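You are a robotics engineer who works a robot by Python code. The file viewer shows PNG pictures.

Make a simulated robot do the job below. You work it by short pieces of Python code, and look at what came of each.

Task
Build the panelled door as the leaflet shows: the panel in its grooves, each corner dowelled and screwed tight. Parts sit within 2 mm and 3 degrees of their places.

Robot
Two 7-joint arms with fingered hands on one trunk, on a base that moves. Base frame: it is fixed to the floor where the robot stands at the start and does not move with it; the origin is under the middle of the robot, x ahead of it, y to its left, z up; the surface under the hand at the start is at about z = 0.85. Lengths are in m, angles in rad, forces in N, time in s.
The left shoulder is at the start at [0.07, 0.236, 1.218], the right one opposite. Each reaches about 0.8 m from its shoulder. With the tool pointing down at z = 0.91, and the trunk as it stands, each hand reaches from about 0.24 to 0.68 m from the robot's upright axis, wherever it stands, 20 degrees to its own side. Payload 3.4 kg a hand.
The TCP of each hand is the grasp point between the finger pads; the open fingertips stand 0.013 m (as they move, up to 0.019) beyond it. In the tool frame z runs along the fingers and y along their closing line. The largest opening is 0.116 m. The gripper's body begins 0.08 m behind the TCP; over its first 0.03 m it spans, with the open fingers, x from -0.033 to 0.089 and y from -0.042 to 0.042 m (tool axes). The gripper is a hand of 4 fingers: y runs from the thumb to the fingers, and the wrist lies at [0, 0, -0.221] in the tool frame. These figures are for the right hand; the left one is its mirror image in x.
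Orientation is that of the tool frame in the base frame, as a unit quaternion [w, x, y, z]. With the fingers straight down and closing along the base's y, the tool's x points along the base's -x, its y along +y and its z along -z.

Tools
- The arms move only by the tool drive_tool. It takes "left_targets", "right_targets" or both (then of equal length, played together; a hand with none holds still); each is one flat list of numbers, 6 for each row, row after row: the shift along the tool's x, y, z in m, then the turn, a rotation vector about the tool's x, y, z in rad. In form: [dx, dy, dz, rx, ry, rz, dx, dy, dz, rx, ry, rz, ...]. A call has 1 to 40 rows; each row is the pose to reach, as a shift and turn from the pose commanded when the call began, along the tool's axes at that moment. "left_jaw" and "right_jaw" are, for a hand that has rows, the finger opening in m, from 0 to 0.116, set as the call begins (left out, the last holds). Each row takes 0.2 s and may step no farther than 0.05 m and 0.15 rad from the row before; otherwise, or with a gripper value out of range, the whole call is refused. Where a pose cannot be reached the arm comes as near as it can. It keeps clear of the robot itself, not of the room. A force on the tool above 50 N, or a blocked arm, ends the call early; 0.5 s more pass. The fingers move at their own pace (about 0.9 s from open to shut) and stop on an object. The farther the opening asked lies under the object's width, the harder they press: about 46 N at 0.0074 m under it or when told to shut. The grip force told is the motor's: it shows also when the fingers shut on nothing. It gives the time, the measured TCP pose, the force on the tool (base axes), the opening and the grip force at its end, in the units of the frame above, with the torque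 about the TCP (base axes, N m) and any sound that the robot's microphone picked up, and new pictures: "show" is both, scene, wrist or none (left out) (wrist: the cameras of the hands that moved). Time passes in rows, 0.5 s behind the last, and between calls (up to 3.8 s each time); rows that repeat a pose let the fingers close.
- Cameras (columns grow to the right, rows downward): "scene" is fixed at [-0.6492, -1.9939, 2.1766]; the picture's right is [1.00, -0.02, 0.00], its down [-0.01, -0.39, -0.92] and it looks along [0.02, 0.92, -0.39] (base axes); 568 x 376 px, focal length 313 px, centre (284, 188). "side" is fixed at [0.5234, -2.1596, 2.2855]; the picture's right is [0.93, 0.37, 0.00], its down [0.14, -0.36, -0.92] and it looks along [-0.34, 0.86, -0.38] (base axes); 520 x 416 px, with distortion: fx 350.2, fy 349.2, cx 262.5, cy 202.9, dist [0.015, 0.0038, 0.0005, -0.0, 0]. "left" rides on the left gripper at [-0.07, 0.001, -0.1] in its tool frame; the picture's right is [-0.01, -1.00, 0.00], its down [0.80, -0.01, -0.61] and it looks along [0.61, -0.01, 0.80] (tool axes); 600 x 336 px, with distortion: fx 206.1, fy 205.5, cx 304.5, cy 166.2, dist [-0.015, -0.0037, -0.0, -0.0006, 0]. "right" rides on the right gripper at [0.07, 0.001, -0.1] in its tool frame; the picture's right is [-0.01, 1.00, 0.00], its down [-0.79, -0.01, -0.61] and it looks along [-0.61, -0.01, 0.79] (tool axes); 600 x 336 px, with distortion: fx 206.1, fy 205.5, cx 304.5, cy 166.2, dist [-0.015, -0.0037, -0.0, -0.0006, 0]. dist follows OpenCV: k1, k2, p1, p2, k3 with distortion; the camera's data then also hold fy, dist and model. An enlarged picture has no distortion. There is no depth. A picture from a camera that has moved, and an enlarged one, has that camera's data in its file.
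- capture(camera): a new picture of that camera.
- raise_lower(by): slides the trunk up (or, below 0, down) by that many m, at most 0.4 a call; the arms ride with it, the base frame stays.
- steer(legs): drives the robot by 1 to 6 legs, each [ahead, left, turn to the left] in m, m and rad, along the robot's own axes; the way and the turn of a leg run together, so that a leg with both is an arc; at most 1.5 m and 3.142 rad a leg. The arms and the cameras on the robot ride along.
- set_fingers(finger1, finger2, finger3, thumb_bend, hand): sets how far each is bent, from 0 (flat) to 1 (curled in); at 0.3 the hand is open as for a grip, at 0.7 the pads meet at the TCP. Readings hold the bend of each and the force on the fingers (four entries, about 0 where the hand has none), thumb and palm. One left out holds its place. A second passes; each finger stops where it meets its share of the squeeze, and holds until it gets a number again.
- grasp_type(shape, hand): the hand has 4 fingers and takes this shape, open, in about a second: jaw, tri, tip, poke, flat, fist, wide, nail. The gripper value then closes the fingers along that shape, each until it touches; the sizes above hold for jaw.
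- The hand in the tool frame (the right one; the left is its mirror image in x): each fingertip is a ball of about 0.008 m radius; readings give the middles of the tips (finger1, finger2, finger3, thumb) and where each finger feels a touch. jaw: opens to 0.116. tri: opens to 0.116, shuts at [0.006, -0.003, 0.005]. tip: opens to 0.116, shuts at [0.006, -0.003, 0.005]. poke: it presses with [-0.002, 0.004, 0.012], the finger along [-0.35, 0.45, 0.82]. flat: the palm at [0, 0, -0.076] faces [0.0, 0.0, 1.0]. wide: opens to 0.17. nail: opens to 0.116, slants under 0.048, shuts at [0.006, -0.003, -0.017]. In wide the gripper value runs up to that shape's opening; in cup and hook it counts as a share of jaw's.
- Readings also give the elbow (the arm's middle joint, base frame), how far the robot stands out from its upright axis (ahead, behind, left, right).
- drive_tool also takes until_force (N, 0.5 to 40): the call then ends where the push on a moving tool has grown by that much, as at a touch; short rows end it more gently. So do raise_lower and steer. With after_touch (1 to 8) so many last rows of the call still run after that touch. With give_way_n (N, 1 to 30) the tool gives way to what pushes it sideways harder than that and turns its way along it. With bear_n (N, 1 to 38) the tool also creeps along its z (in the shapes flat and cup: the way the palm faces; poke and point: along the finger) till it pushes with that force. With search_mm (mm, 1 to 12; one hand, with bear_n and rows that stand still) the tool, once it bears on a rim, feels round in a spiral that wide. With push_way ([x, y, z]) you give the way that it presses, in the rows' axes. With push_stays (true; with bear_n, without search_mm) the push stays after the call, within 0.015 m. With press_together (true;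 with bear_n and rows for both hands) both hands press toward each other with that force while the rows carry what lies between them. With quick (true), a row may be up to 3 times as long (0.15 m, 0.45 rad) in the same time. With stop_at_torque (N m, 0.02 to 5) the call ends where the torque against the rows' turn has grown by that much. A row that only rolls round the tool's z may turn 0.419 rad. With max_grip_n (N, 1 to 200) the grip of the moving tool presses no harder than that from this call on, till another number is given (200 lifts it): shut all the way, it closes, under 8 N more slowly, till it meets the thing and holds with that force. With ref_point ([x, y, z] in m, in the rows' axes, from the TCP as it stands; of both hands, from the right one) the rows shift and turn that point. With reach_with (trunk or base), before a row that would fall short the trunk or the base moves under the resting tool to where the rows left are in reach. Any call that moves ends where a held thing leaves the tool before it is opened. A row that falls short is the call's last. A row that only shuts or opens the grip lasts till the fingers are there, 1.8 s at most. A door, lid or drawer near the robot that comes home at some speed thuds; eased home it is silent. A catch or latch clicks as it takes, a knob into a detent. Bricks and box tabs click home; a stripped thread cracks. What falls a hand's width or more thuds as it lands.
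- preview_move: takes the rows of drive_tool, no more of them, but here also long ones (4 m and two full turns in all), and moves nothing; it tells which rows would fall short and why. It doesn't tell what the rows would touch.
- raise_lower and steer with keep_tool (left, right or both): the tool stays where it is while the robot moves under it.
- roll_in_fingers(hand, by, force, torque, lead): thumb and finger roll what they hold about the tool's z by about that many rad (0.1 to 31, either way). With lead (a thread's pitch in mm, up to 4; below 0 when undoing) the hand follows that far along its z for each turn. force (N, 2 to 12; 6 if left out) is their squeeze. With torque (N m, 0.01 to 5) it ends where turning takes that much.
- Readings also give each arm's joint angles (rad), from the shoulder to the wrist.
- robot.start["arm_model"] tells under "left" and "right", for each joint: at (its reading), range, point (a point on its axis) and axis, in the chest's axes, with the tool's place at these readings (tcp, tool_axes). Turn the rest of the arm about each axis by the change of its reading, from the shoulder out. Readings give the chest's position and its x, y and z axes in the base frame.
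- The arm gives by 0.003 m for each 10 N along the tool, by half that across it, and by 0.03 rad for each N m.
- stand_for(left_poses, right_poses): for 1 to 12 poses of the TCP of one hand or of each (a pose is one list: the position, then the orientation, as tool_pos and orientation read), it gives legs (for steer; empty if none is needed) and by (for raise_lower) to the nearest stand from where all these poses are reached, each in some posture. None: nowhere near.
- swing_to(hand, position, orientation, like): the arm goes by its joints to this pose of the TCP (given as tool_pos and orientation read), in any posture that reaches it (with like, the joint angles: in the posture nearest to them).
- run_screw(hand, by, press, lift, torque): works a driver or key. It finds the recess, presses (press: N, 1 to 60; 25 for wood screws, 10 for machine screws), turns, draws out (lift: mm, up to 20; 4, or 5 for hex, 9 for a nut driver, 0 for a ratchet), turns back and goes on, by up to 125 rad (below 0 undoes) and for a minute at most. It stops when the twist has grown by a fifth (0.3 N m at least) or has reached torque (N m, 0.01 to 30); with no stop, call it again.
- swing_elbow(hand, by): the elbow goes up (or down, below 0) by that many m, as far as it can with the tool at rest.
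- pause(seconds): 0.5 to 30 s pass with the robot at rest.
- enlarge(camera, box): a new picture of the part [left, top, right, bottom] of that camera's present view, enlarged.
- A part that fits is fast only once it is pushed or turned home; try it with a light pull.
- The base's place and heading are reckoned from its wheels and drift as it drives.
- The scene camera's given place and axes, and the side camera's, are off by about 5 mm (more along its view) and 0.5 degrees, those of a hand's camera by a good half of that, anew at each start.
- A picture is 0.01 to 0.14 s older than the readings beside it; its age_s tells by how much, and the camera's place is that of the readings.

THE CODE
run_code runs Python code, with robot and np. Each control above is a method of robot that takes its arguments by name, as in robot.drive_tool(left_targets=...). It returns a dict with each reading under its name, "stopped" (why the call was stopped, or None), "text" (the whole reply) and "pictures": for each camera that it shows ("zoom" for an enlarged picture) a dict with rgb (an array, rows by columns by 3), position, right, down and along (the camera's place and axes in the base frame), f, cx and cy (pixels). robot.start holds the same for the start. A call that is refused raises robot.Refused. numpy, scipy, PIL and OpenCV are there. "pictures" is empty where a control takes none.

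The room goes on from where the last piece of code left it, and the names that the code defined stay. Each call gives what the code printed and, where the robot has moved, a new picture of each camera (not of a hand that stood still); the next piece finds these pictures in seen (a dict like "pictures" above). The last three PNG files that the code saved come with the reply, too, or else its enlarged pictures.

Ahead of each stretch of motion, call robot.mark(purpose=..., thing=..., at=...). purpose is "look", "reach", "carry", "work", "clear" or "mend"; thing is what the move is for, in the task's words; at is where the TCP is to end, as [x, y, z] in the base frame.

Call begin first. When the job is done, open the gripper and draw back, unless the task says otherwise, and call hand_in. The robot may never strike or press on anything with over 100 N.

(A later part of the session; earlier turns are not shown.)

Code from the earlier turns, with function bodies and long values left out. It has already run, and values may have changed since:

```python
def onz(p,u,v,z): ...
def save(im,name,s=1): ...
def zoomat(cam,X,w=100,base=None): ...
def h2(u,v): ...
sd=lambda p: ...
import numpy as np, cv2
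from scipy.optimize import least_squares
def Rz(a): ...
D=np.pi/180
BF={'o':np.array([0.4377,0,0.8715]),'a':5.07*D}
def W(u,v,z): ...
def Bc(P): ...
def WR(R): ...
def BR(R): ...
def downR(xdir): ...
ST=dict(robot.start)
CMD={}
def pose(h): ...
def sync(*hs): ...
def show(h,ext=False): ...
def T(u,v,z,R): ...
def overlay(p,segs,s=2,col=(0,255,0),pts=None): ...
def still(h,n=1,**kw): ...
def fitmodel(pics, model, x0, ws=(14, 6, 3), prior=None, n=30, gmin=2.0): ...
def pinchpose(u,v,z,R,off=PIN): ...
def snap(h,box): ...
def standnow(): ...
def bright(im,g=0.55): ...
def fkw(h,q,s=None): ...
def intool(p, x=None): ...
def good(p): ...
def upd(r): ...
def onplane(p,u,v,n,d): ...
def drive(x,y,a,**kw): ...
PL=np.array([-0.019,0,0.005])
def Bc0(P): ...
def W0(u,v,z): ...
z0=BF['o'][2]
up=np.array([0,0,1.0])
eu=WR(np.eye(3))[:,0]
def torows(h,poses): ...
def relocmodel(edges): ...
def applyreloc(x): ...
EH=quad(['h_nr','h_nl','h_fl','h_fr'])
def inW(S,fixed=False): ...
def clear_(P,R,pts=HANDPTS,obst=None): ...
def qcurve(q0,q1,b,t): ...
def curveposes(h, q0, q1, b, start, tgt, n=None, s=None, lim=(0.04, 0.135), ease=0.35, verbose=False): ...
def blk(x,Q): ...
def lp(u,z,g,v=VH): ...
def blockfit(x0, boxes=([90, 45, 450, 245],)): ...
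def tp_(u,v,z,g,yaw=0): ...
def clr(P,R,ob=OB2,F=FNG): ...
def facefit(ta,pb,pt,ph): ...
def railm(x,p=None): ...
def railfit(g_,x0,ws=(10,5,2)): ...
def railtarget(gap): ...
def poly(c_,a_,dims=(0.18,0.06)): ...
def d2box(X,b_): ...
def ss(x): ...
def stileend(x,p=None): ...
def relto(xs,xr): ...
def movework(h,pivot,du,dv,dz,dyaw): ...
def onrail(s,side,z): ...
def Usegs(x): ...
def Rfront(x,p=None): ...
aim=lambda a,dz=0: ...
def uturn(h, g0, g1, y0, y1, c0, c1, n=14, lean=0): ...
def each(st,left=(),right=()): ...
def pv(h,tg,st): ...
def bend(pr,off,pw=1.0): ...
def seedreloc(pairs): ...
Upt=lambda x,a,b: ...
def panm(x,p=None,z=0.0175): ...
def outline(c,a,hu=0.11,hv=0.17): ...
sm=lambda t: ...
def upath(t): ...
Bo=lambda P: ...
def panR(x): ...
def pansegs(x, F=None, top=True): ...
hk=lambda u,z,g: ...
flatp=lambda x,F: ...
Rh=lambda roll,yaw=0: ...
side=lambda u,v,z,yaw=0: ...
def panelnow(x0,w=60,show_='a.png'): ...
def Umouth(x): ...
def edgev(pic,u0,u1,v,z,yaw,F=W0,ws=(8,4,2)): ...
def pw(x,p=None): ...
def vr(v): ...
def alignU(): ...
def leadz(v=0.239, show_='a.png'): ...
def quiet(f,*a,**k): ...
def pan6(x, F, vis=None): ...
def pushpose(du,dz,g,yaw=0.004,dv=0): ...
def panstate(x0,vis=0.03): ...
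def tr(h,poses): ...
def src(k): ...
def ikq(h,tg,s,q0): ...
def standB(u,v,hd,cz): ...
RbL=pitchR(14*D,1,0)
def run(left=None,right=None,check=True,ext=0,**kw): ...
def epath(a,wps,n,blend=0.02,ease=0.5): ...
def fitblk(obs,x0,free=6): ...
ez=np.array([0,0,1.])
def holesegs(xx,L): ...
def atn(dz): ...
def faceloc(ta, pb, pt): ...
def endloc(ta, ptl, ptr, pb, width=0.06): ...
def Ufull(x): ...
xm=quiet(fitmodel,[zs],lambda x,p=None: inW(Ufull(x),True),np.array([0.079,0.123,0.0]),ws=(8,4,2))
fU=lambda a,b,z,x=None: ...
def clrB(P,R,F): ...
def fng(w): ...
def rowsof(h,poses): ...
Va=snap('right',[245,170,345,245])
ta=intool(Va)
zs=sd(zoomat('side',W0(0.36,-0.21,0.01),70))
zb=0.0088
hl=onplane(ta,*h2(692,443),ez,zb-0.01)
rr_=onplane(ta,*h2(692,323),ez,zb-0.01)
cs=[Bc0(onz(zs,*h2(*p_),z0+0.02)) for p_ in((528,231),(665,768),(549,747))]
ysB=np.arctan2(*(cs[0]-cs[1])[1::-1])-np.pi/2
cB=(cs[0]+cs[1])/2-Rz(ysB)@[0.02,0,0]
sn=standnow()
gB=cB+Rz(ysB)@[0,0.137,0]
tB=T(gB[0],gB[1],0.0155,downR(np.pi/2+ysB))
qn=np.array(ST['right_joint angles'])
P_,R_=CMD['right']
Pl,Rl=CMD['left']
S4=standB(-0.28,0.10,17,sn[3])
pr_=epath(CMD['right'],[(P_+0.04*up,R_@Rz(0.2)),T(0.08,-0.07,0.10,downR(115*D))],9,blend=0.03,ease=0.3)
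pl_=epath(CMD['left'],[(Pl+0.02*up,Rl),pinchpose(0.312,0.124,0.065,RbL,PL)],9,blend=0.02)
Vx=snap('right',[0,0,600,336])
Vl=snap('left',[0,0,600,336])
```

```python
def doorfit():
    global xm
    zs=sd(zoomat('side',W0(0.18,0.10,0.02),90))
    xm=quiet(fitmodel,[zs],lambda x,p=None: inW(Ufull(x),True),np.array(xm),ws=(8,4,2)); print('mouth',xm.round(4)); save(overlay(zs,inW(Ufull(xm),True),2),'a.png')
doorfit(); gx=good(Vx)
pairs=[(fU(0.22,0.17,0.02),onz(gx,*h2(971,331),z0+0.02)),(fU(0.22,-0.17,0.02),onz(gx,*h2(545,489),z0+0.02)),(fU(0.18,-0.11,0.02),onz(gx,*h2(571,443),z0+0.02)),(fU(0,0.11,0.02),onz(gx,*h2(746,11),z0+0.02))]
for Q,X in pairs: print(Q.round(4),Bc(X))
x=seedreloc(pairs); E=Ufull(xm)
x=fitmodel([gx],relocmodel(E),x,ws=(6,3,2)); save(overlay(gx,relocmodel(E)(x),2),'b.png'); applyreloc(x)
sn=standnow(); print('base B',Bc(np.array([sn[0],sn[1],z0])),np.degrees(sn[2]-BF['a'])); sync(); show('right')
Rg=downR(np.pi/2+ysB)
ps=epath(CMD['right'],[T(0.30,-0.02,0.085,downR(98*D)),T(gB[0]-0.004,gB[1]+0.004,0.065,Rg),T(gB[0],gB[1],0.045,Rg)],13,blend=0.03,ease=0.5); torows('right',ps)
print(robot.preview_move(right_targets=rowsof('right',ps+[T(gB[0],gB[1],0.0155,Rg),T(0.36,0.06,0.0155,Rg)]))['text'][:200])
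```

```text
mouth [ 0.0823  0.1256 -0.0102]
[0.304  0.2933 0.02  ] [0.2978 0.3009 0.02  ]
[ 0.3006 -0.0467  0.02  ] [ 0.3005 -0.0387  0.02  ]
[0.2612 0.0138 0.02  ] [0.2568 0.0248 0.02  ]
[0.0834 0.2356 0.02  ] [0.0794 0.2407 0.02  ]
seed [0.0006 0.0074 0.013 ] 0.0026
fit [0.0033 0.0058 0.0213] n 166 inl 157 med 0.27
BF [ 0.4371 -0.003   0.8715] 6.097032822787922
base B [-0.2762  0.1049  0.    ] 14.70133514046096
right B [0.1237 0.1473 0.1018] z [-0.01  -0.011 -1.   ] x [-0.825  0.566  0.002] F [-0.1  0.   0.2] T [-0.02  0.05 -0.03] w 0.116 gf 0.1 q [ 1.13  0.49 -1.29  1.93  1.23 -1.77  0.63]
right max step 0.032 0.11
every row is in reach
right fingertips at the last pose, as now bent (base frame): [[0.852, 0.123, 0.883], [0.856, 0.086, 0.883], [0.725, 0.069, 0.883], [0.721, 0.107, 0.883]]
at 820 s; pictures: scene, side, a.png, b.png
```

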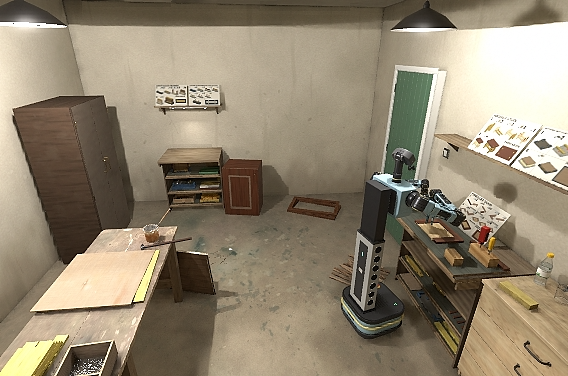

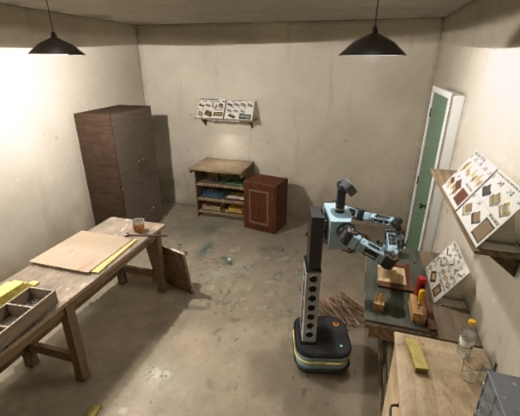

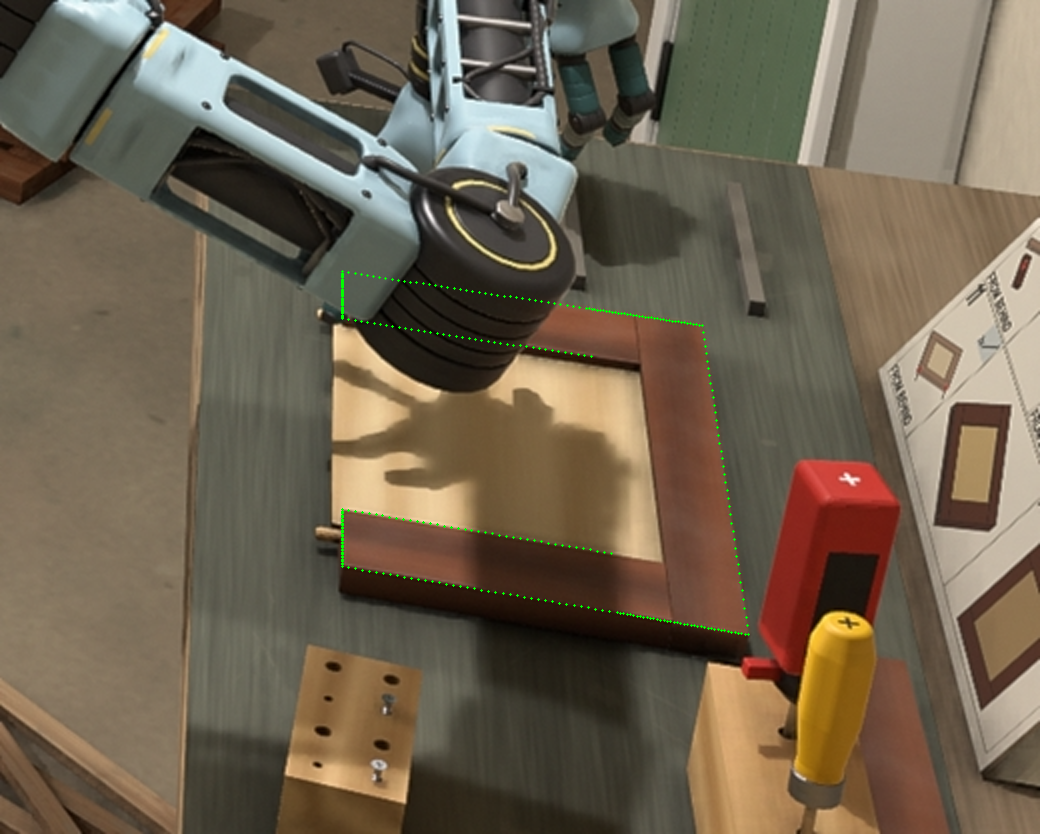

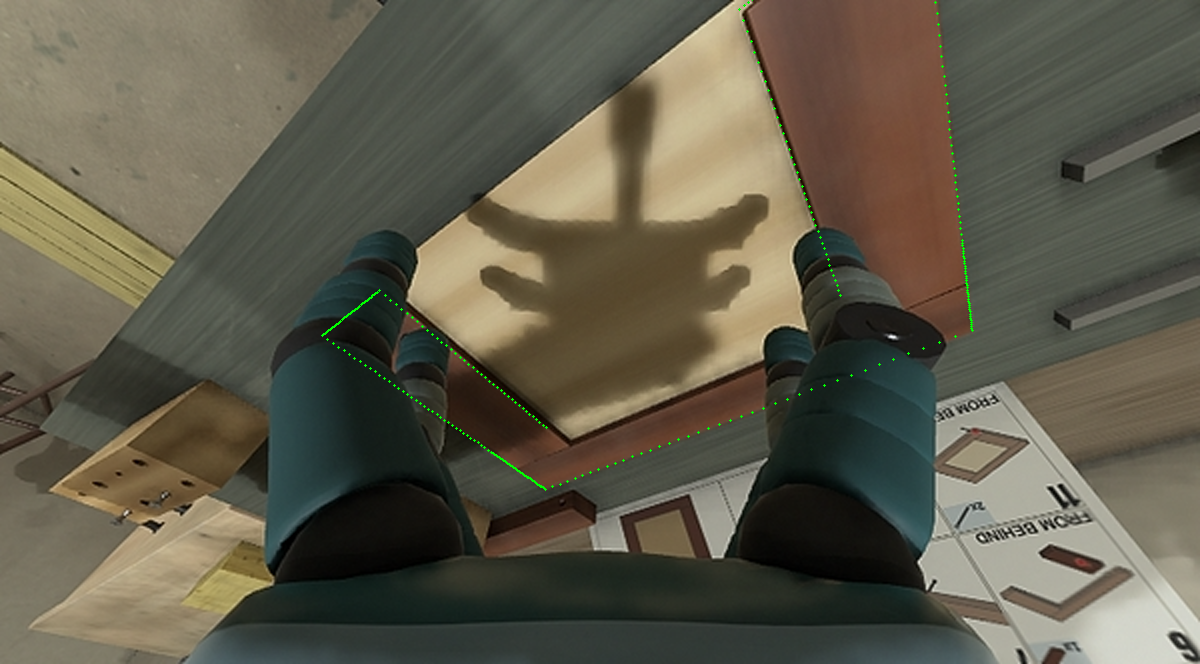

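```python
r=run(right=ps,right_jaw=0.058,max_grip_n=15,ext=1)
Vx=snap('right',[130,40,470,230]); gx=good(Vx)
def stB(c,yaw,L=0.17):
    f=lambda a,b,z=0.02: np.array([c[0],c[1],0])+Rz(yaw)@np.array([a,b,z])
    return [(f(-0.02,-L),f(-0.02,L)),(f(0.02,-L),f(0.02,L)),(f(-0.02,L),f(0.02,L)),(f(-0.02,-L),f(0.02,-L))]
save(overlay(gx,inW(stB(cB,ysB)+EH+Ufull(xm),False),2),'a.png'); save(zoomat('side',W0(0.33,-0.12,0.12),80),'b.png',2)
```

```text
right B [ 0.3622 -0.0786  0.0456] z [-0.003  0.003 -1.   ] x [-0.015  1.     0.003] F [-0.2  0.2  0.3] T [-0.03 -0.02  0.01] w 0.0573 gf 0.1 q [ 1.1   0.74 -1.11  1.12  1.21 -1.53  0.54]
   tips [[0.019, 0.0373, 0.0049], [-0.0195, 0.0371, 0.0047], [-0.0189, -0.0364, 0.0046], [0.0194, -0.037, 0.0036]] bend [0.5, 0.5, 0.5, 0.5] ff [0.1, 0.0, 0.1, 0.0, 0.0, 0.1]
   err mm [-0.8  2.2  0.6] rot [ 0.003  0.003 -0.002]
t 824.0 stopped: None | stops so far: 1, the hardest at 51 N
at 824 s; pictures: scene, right, side, a.png, b.png
```

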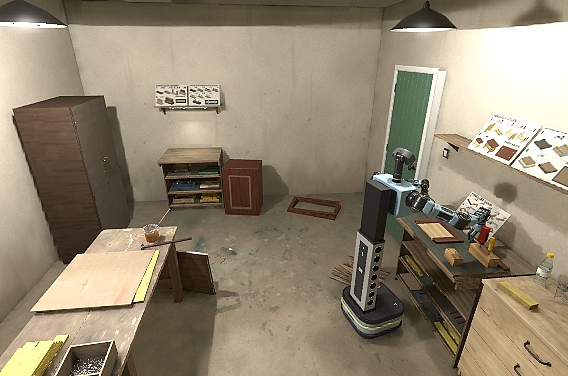

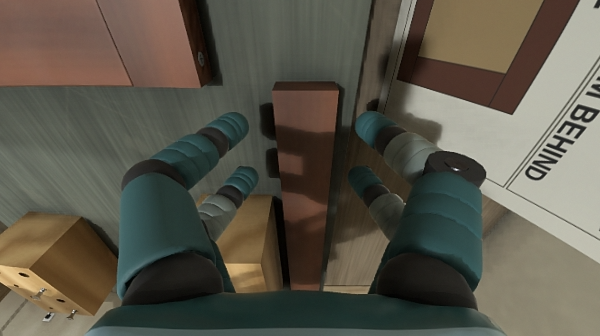

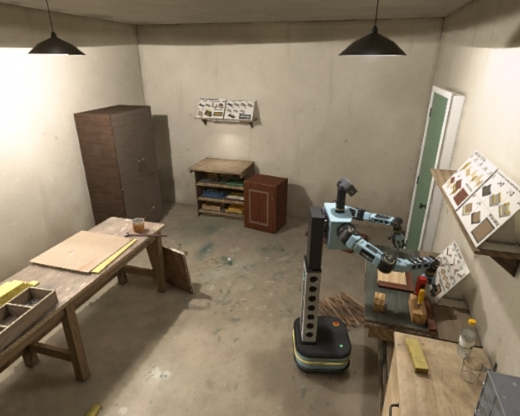

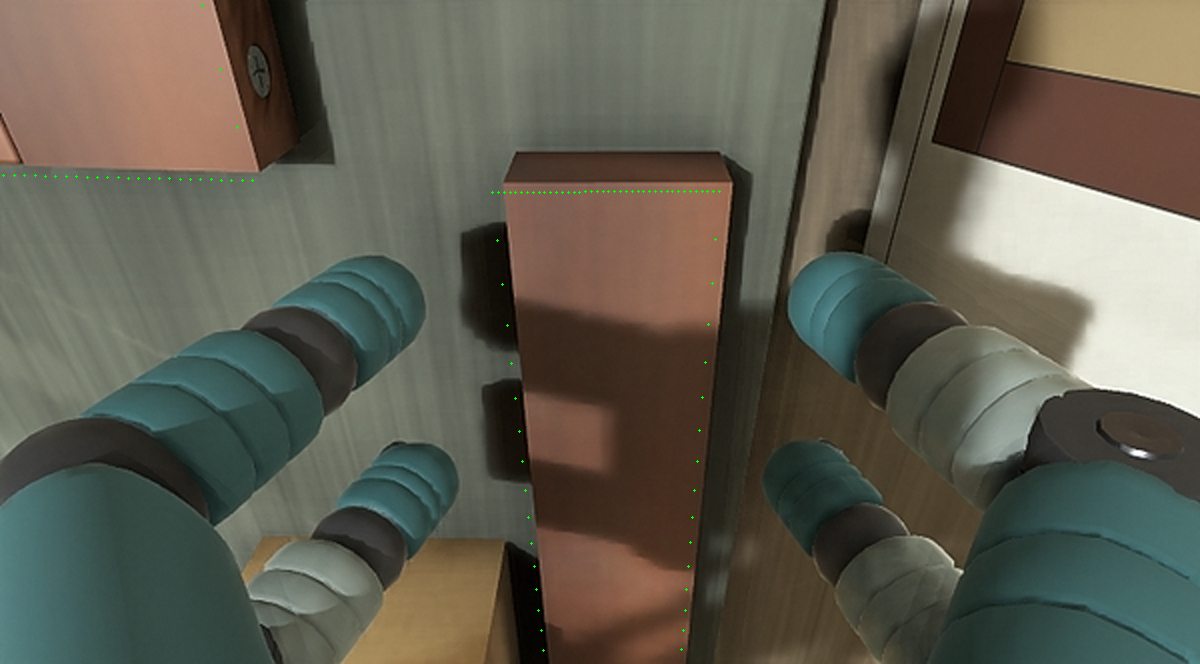

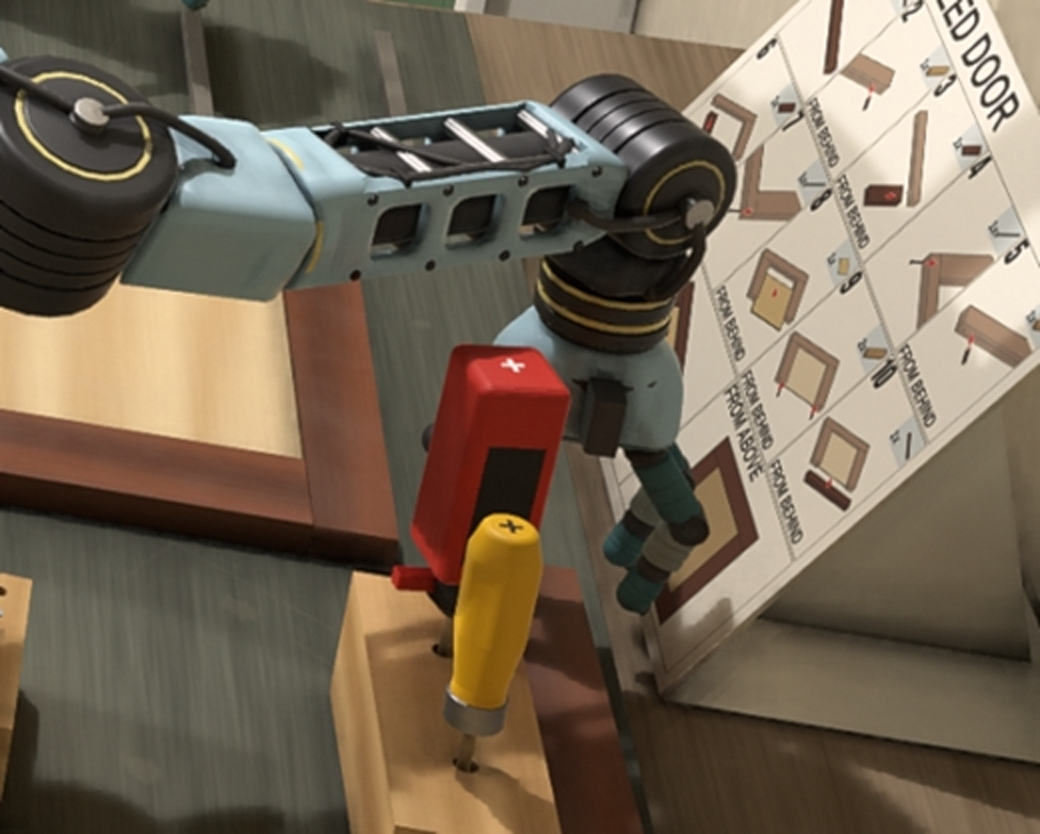

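```python
xs=fitmodel([gx],lambda x,p=None: inW(stB(x,x[2])[:3],False),np.array([cB[0]+0.002,cB[1]+0.0015,ysB]),ws=(8,4,2))
g=np.array([xs[0],xs[1],0])+Rz(xs[2])@[0,0.137,0]; Rg=downR(np.pi/2+xs[2]); print(g)
off=CMD['right'][0]-pose('right')[0]
def Tg(dv,z): q_=g+Rz(xs[2])@[0,dv,0]; return (W(q_[0],q_[1],z)+off,WR(Rg))
r=run(right=[Tg(0,0.036),Tg(0,0.024),Tg(0,0.016)],until_force=8)
if not r['stopped']:
    r=still('right',2,right_jaw=0.0,max_grip_n=15)
    if 0.033<ST['right_grip_width']<0.042:
        robot.mark(purpose='carry',thing='second stile',at=[float(x) for x in Tg(0.142,0.016)[0]])
        r=run(right=epath(CMD['right'],[Tg(0.142,0.0165)],9,ease=0.8),ext=1)
Vx=snap('right',[0,0,600,336]); gx=good(Vx); save(overlay(gx,inW(stB(np.r_[xs[:2],0]+Rz(xs[2])@[0,0.142,0],xs[2]),False),2),'a.png'); zs=sd(zoomat('side',W0(0.36,-0.08,0.02),80)); save(zs,'b.png',2)
```

```text
fit [ 0.3664 -0.2162  0.012 ] n 40 inl 40 med 0.14
[ 0.3648 -0.0792  0.    ]
right B [ 0.3648 -0.0813  0.0167] z [-0.003  0.003 -1.   ] x [-0.015  1.     0.003] F [-0.5  1.1  0. ] T [-0.   -0.01  0.01] w 0.0573 gf 0.0 q [ 1.06  0.71 -1.12  1.05  1.19 -1.47  0.51]
   err mm [-0.8  0.2  1.3] rot [0.003 0.003 0.003]
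t 825.6 stopped: None | stops so far: 1, the hardest at 51 N
right B [ 0.3648 -0.0814  0.0166] z [-0.001  0.001 -1.   ] x [-0.015  1.     0.001] F [ 0.3  0.6 -0.6] T [-0.03 -0.02 -0.01] w 0.0346 gf 15.4 q [ 1.06  0.71 -1.12  1.05  1.19 -1.46  0.51]
   tips [[0.0191, 0.0253, 0.0056], [-0.0192, 0.0252, 0.0044], [-0.0185, -0.0251, 0.0035], [0.0191, -0.0237, 0.0043]] bend [0.58, 0.58, 0.59, 0.58] ff [13.3, 12.8, 12.9, 0.0, 13.1, 0.1]
stopped: None | right joints allow a turn about the tool's z of: [2.618, -3.491] | stops so far: 1, the hardest at 51 N
right B [0.3632 0.0625 0.0146] z [ 0.  0. -1.] x [-0.017  1.     0.   ] F [-0.1  0.8 -0.8] T [-0.08 -0.05  0.  ] w 0.0341 gf 15.3 q [ 1.16  0.34 -1.19  0.81  1.13 -1.46  0.66]
   tips [[0.0191, 0.0253, 0.0056], [-0.019, 0.0236, 0.0052], [-0.0185, -0.0251, 0.0035], [0.0181, -0.0237, 0.0039]] bend [0.58, 0.59, 0.59, 0.58] ff [13.0, 12.5, 13.0, 0.1, 14.1, 0.1]
   err mm [-0.7  2.  -1.3] rot [0.    0.    0.005]
t 830.4 stopped: None | stops so far: 1, the hardest at 51 N
at 830 s; pictures: scene, right, side, a.png, b.png
```

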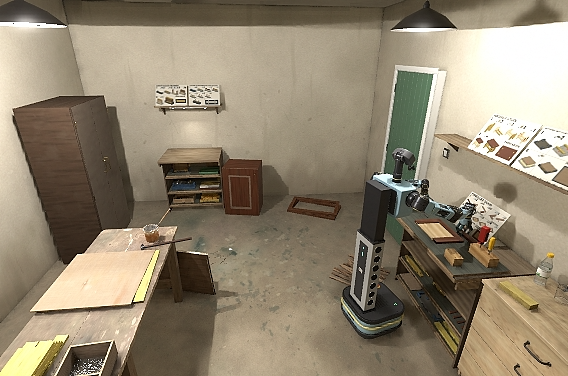

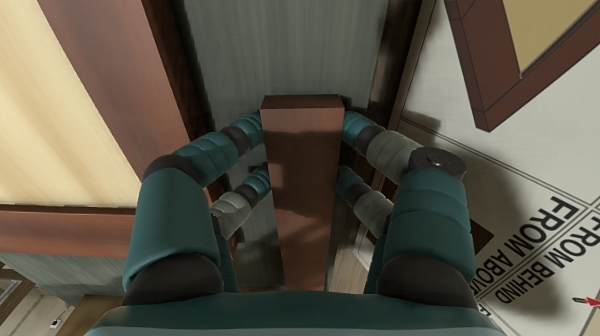

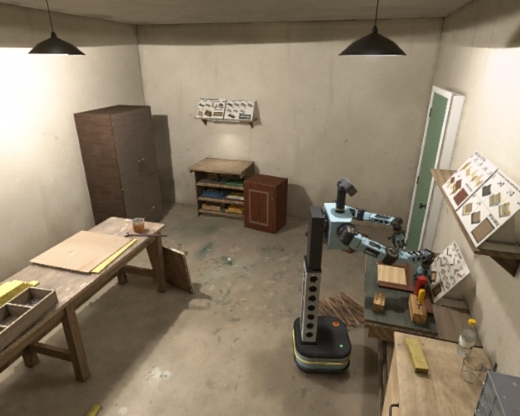

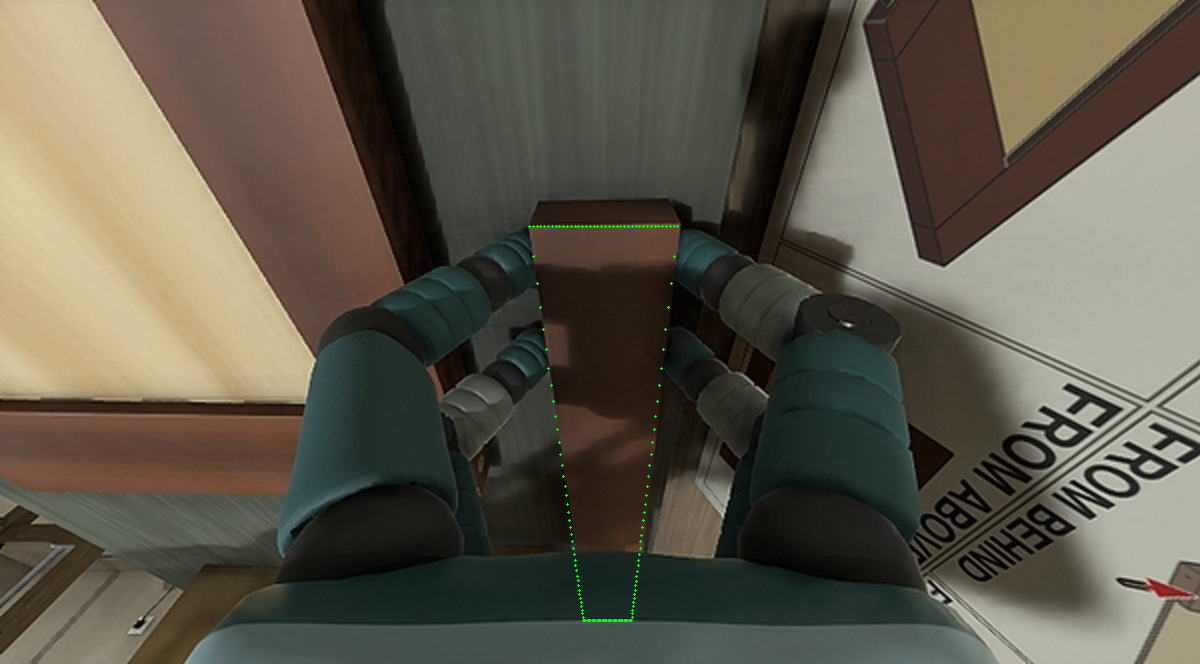

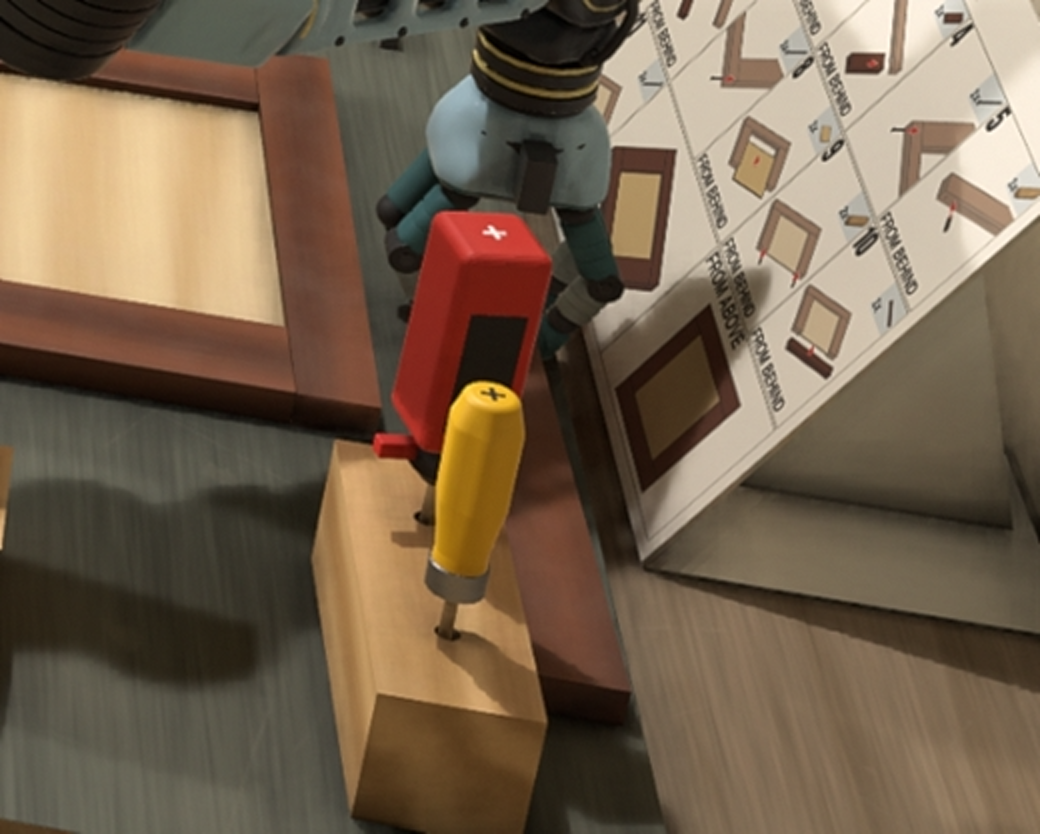

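```python
P_,R_=CMD['right']; ax=WR(Rz(xs[2]))[:,1]
ps=[(P_,R_)]+epath(CMD['right'],[(P_-0.03*ax+0.004*up,R_),(P_-0.11*ax+0.004*up,R_),(P_-0.1375*ax,R_)],8,ease=0.8)
robot.mark(purpose='reach',thing='middle of the second stile',at=[float(x) for x in ps[-1][0]])
r=run(right=ps,right_jaw=0.054)
if not r['stopped']:
    r=still('right',1,right_jaw=0.0,max_grip_n=18)
Vx=snap('right',[0,0,600,336]); gx=good(Vx); save(overlay(gx,inW(stB(np.r_[xs[:2],0]+Rz(xs[2])@[0,0.142,0],xs[2]),False),2),'a.png')
Rf=downR(np.pi/2+xm[2]); cF=fU(-0.02-0.015-0.011,0,0); print(cF)
P_,R_=CMD['right']; b_=Bc(P_)
wp=[(P_+0.006*up,R_),T(b_[0]-0.003,b_[1]+0.085,0.028,BR(R_)),T(b_[0]-0.006,0.035,0.05,BR(R_)),T(0.30,0.065,0.062,Rf),T(0.08,cF[1],0.062,Rf),T(cF[0],cF[1],0.05,Rf),T(cF[0],cF[1],0.028,Rf)]
ps=epath(CMD['right'],wp,22,blend=0.02,ease=0.6); torows('right',ps)
for P,R in ps[:12]: print(Bc(P))
print(robot.preview_move(right_targets=rowsof('right',ps))['text'][:200])
```

```text
right B [ 0.3641 -0.0749  0.018 ] z [-0.001  0.001 -1.   ] x [-0.018  1.     0.001] F [-0.5 -0.2 -0.5] T [-0.03  0.    0.01] w 0.0541 gf 0.0 q [ 1.08  0.7  -1.15  1.06  1.21 -1.46  0.53]
   err mm [-1.5  2.1  2.1] rot [0.001 0.001 0.006]
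t 833.6 stopped: None | stops so far: 1, the hardest at 51 N
right B [ 0.3646 -0.0744  0.018 ] z [-0.001  0.001 -1.   ] x [-0.015  1.     0.001] F [1.  0.4 0.1] T [-0.01  0.   -0.05] w 0.0363 gf 18.2 q [ 1.08  0.7  -1.15  1.05  1.21 -1.46  0.53]
   tips [[0.0188, 0.0262, 0.0042], [-0.0188, 0.0256, 0.0045], [-0.0192, -0.0237, 0.0042], [0.0175, -0.024, 0.0039]] bend [0.58, 0.58, 0.59, 0.57] ff [16.2, 15.4, 15.4, 0.0, 16.2, 0.1]
stopped: None | right joints allow a turn about the tool's z of: [2.443, -3.491] | stops so far: 1, the hardest at 51 N
[0.0363 0.1261 0.    ]
right max step 0.029 0.008
[ 0.3653 -0.0712  0.0212]
[ 0.3649 -0.0582  0.0231]
[ 0.3643 -0.0414  0.0244]
[ 0.3636 -0.0219  0.0258]
[ 0.3627 -0.0006  0.0287]
[0.3611 0.0201 0.0382]
[0.3516 0.0369 0.0498]
[0.3303 0.0497 0.0559]
[0.3055 0.0616 0.0603]
[0.2788 0.0709 0.062 ]
[0.251  0.0786 0.062 ]
[0.2232 0.0863 0.062 ]
every row is in reach
right fingertips at the last pose, as now bent (base frame): [[0.483, 0.149, 0.896], [0.487, 0.111, 0.896], [0.437, 0.106, 0.896], [0.434, 0.143, 0.896]]
at 836 s; pictures: scene, right, side, a.png
```

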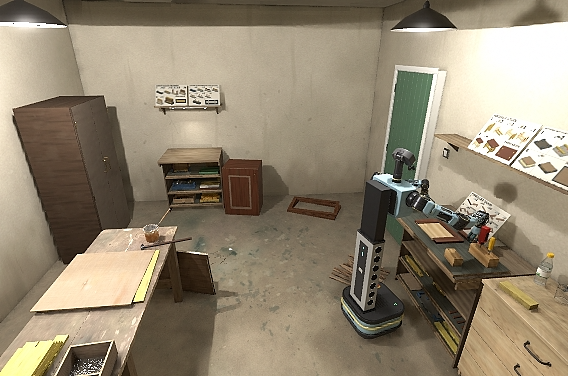

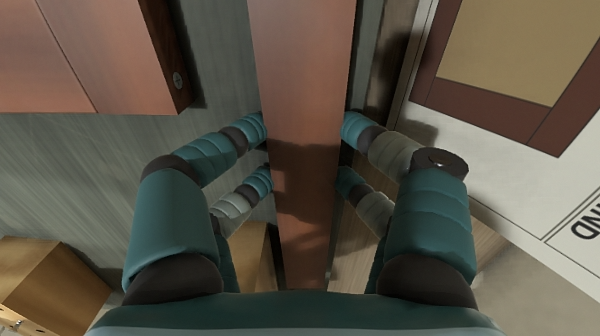

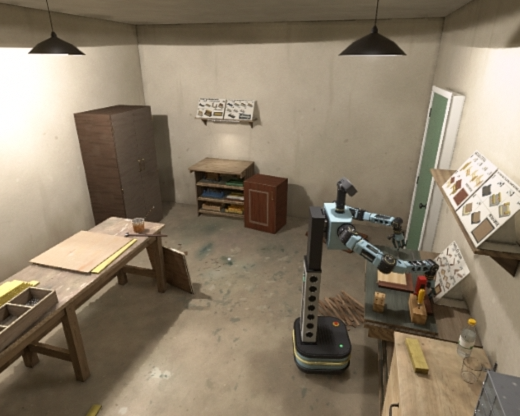

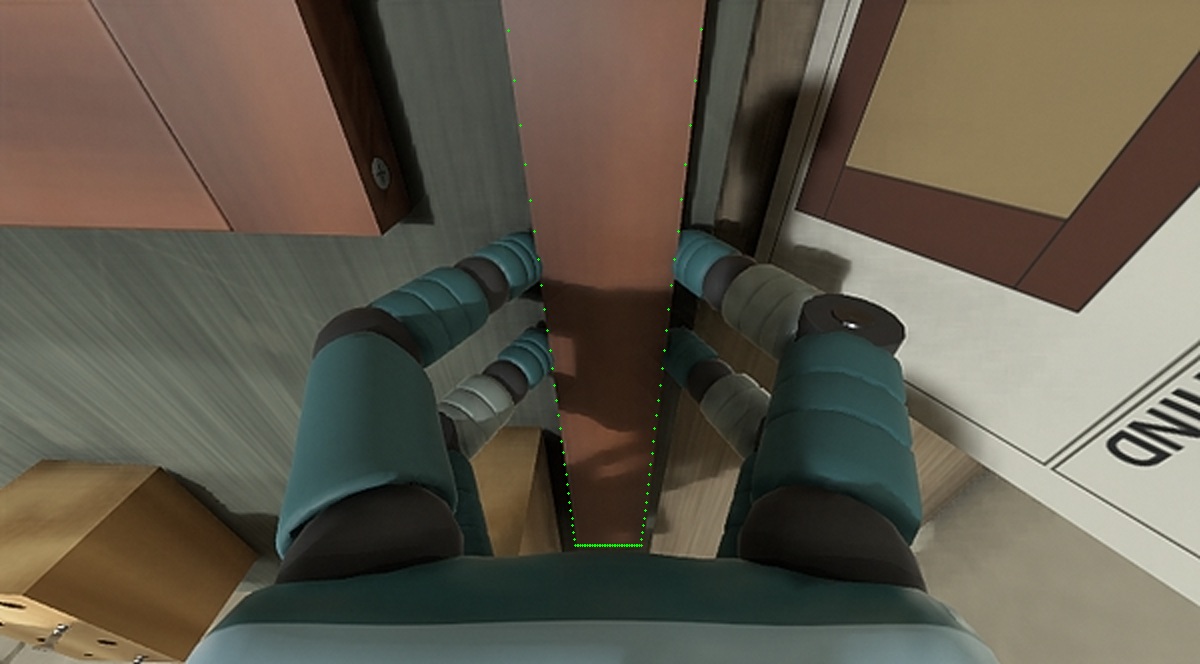

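```python
robot.mark(purpose='carry',thing='second stile',at=[float(x) for x in W(cF[0]+0.008,cF[1],0.018)])
r=run(right=ps,ext=1)
Vx=snap('right',[0,0,600,336]); gx=good(Vx); save(Vx,'a.png',2)
Vy=snap('right',[275,215,375,290]); save(bright(Vy,0.7),'b.png',2)
zs=sd(zoomat('side',W0(0.06,0.10,0.02),80)); save(zs,'c.png',2)
```

```text
right B [0.0335 0.1281 0.0317] z [-0.001  0.001 -1.   ] x [0.01  1.    0.001] F [ 0.5  0.  -2.2] T [ 0.04 -0.01  0.02] w 0.0362 gf 18.1 q [ 0.85  0.55 -1.37  2.17  0.95 -1.73  1.77]
   tips [[0.0188, 0.0262, 0.0042], [-0.0188, 0.0256, 0.0045], [-0.0192, -0.0237, 0.0042], [0.0175, -0.024, 0.0039]] bend [0.58, 0.58, 0.59, 0.57] ff [16.1, 15.6, 15.5, 0.0, 16.2, 0.1]
   err mm [-2.9  2.1  3.7] rot [0.001 0.001 0.   ]
t 841.3 stopped: None | stops so far: 1, the hardest at 51 N
at 841 s; pictures: scene, right, side, a.png, b.png, c.png
```

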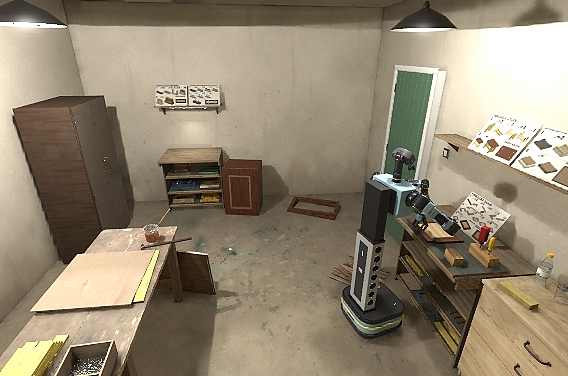

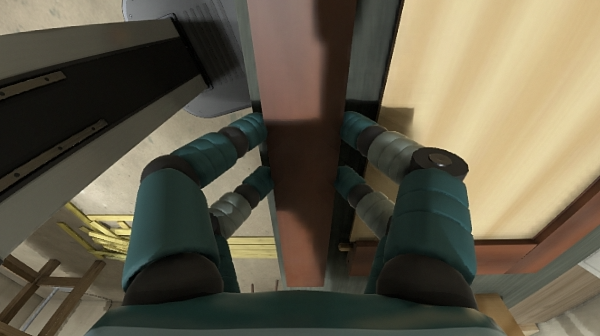

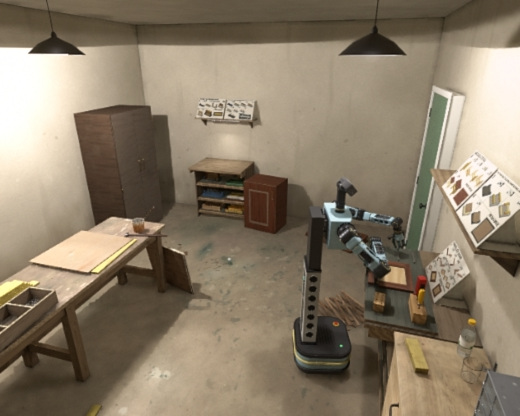

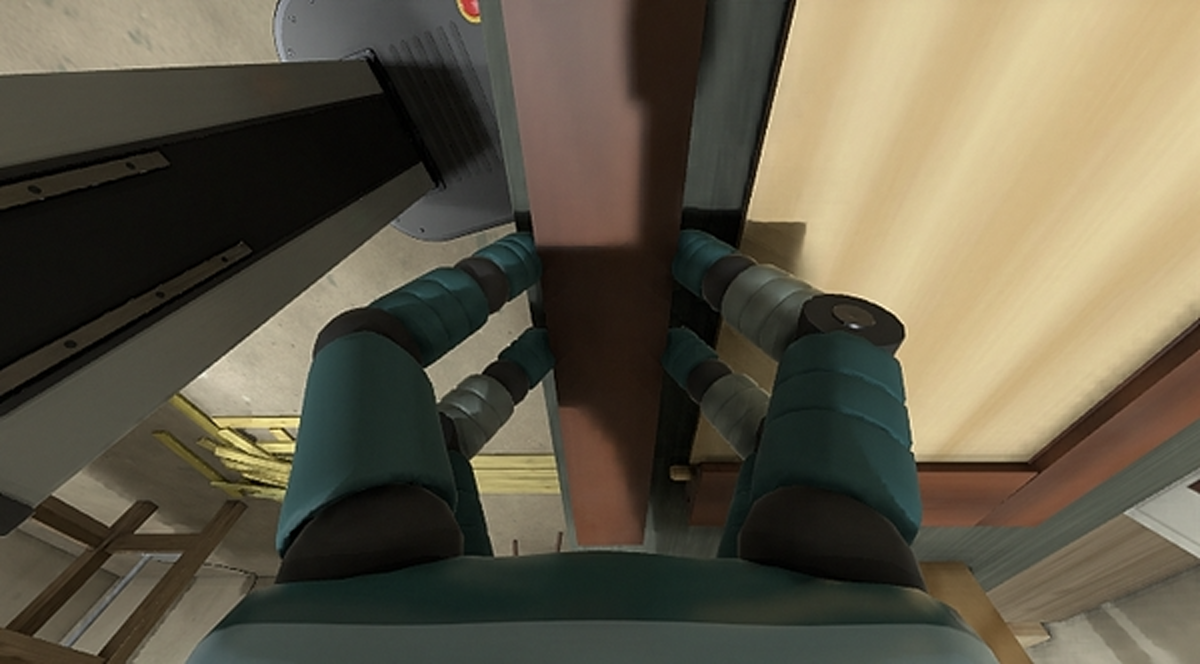

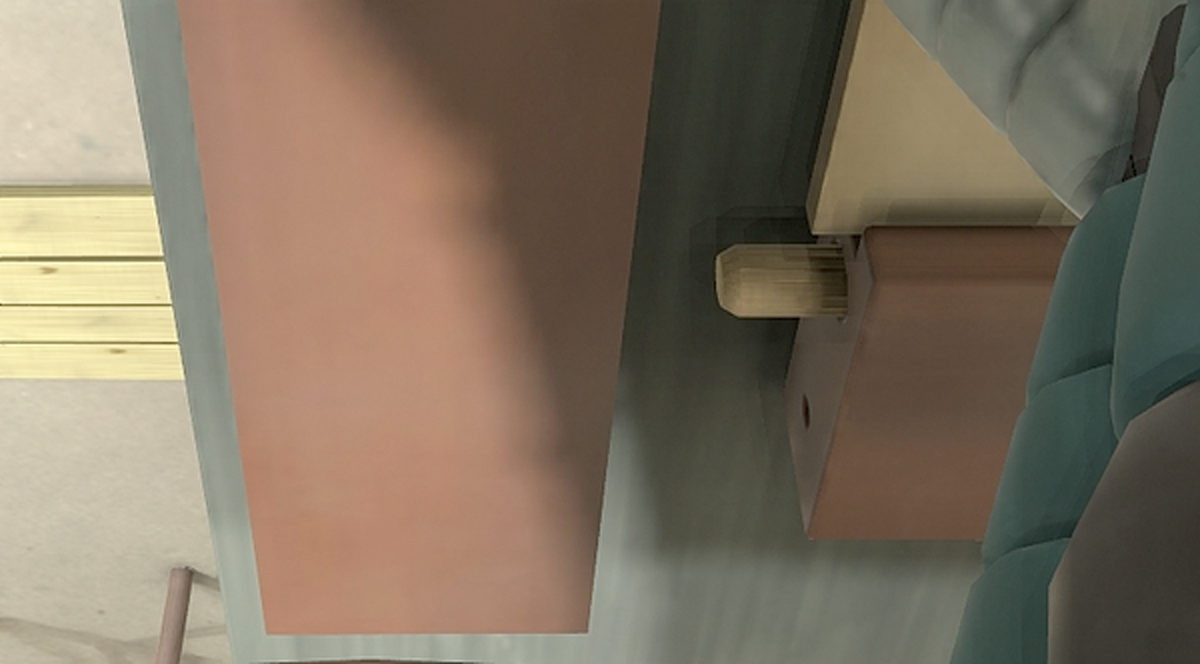

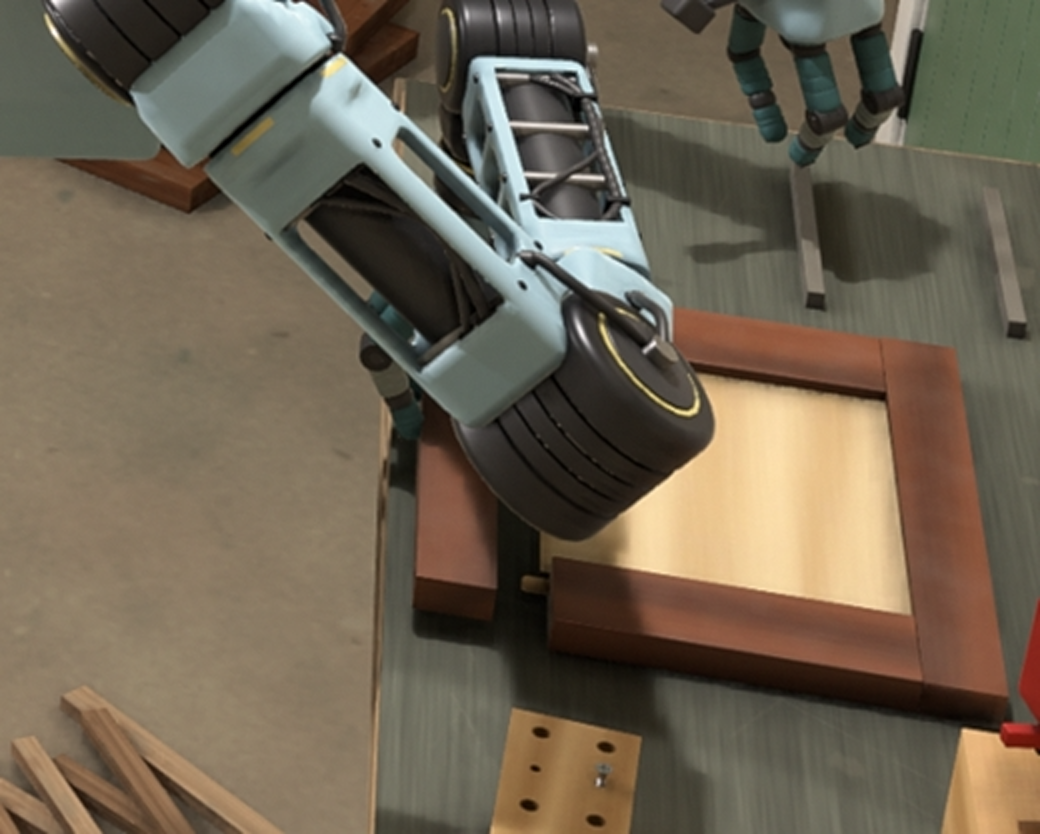

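```python
ty,tx=intool(Vy),intool(Vx)
def stfit(ty,pl,pr):
    f=lambda x:[np.linalg.norm(onplane(ty,*h2(*pl),ez,x[0])-onplane(ty,*h2(*pr),ez,x[0]))-0.04]
    z_=least_squares(f,[0.0],x_scale=1e-3,gtol=1e-15).x[0]; return z_,onplane(ty,*h2(*pl),ez,z_),onplane(ty,*h2(*pr),ez,z_)
print(stfit(ty,(267,633),(588,633)))
zt=-0.002; s1=onplane(ty,*h2(588,633),ez,zt); s2=onplane(tx,*h2(706,5),ez,zt); print('stile inner edge',s1,s2)
zr=0.0117; k1=onplane(ty,*h2(808,539),ez,zr); k2=onplane(ty,*h2(873,283),ez,zr); dt=onplane(ty,*h2(716,281),ez,zr+0.01); p1=onplane(ty,*h2(814,231),ez,zr+0.0085); p2=onplane(tx,*h2(796,5),ez,zr+0.0085); print('rail',k1,k2,'dowel tip',dt,'panel',p1,p2)
print('yaw stile',(s2[1]-s1[1])/(s2[0]-s1[0]),'yaw panel',(p2[1]-p1[1])/(p2[0]-p1[0]))
```

```text
(np.float64(-0.002814162962826348), array([-0.1692, -0.0187, -0.0028]), array([-0.1694,  0.0213, -0.0028]))
stile inner edge [-0.1714  0.0214 -0.002 ] [ 0.0781  0.021  -0.002 ]
rail [-0.1766  0.0521  0.0117] [-0.1149  0.0516  0.0117] dowel tip [-0.1311  0.0368  0.0217] panel [-0.118   0.0468  0.0202] [0.0794 0.0475 0.0202]
yaw stile -0.0017406176242962539 yaw panel 0.0037254788161137447
at 841 s; pictures: none, as the robot has not moved
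```

```python
P_,R_=CMD['right']; Rn=R_@Rz(0.004)
r=run(right=[(P_+R_@w,Rn) for w in [(0,0.005,0.003),(0,0.0085,0.007),(0,0.009,0.011),(0,0.009,0.015)]],until_force=4.5,ext=0)
Vx=snap('right',[150,0,450,168]); tx=intool(Vx); save(bright(Vx,0.7),'a.png',2)
Vy=snap('right',[275,215,375,290]); ty=intool(Vy); save(bright(Vy,0.7),'b.png',2)
zs=sd(zoomat('side',W0(0.06,-0.03,0.02),24)); save(zs,'c.png',2)
```

```text
right B [0.046  0.1266 0.0171] z [-0.001  0.001 -1.   ] x [0.01  1.    0.001] F [-1.2  0.4 -0.3] T [-0.04 -0.07  0.  ] w 0.0363 gf 18.1 q [ 0.84  0.56 -1.38  2.12  0.93 -1.69  1.73]
   err mm [0.7 0.6 4.1] rot [0.001 0.001 0.004]
t 842.9 stopped: stopped in row 4 (right hand): the force on the tool changed by as much as was asked; the commanded pose now lies on the row's line, as far along as the tool got | stops so far: 1, the hardest at 51 N
at 843 s; pictures: scene, right, side, a.png, b.png, c.png
```

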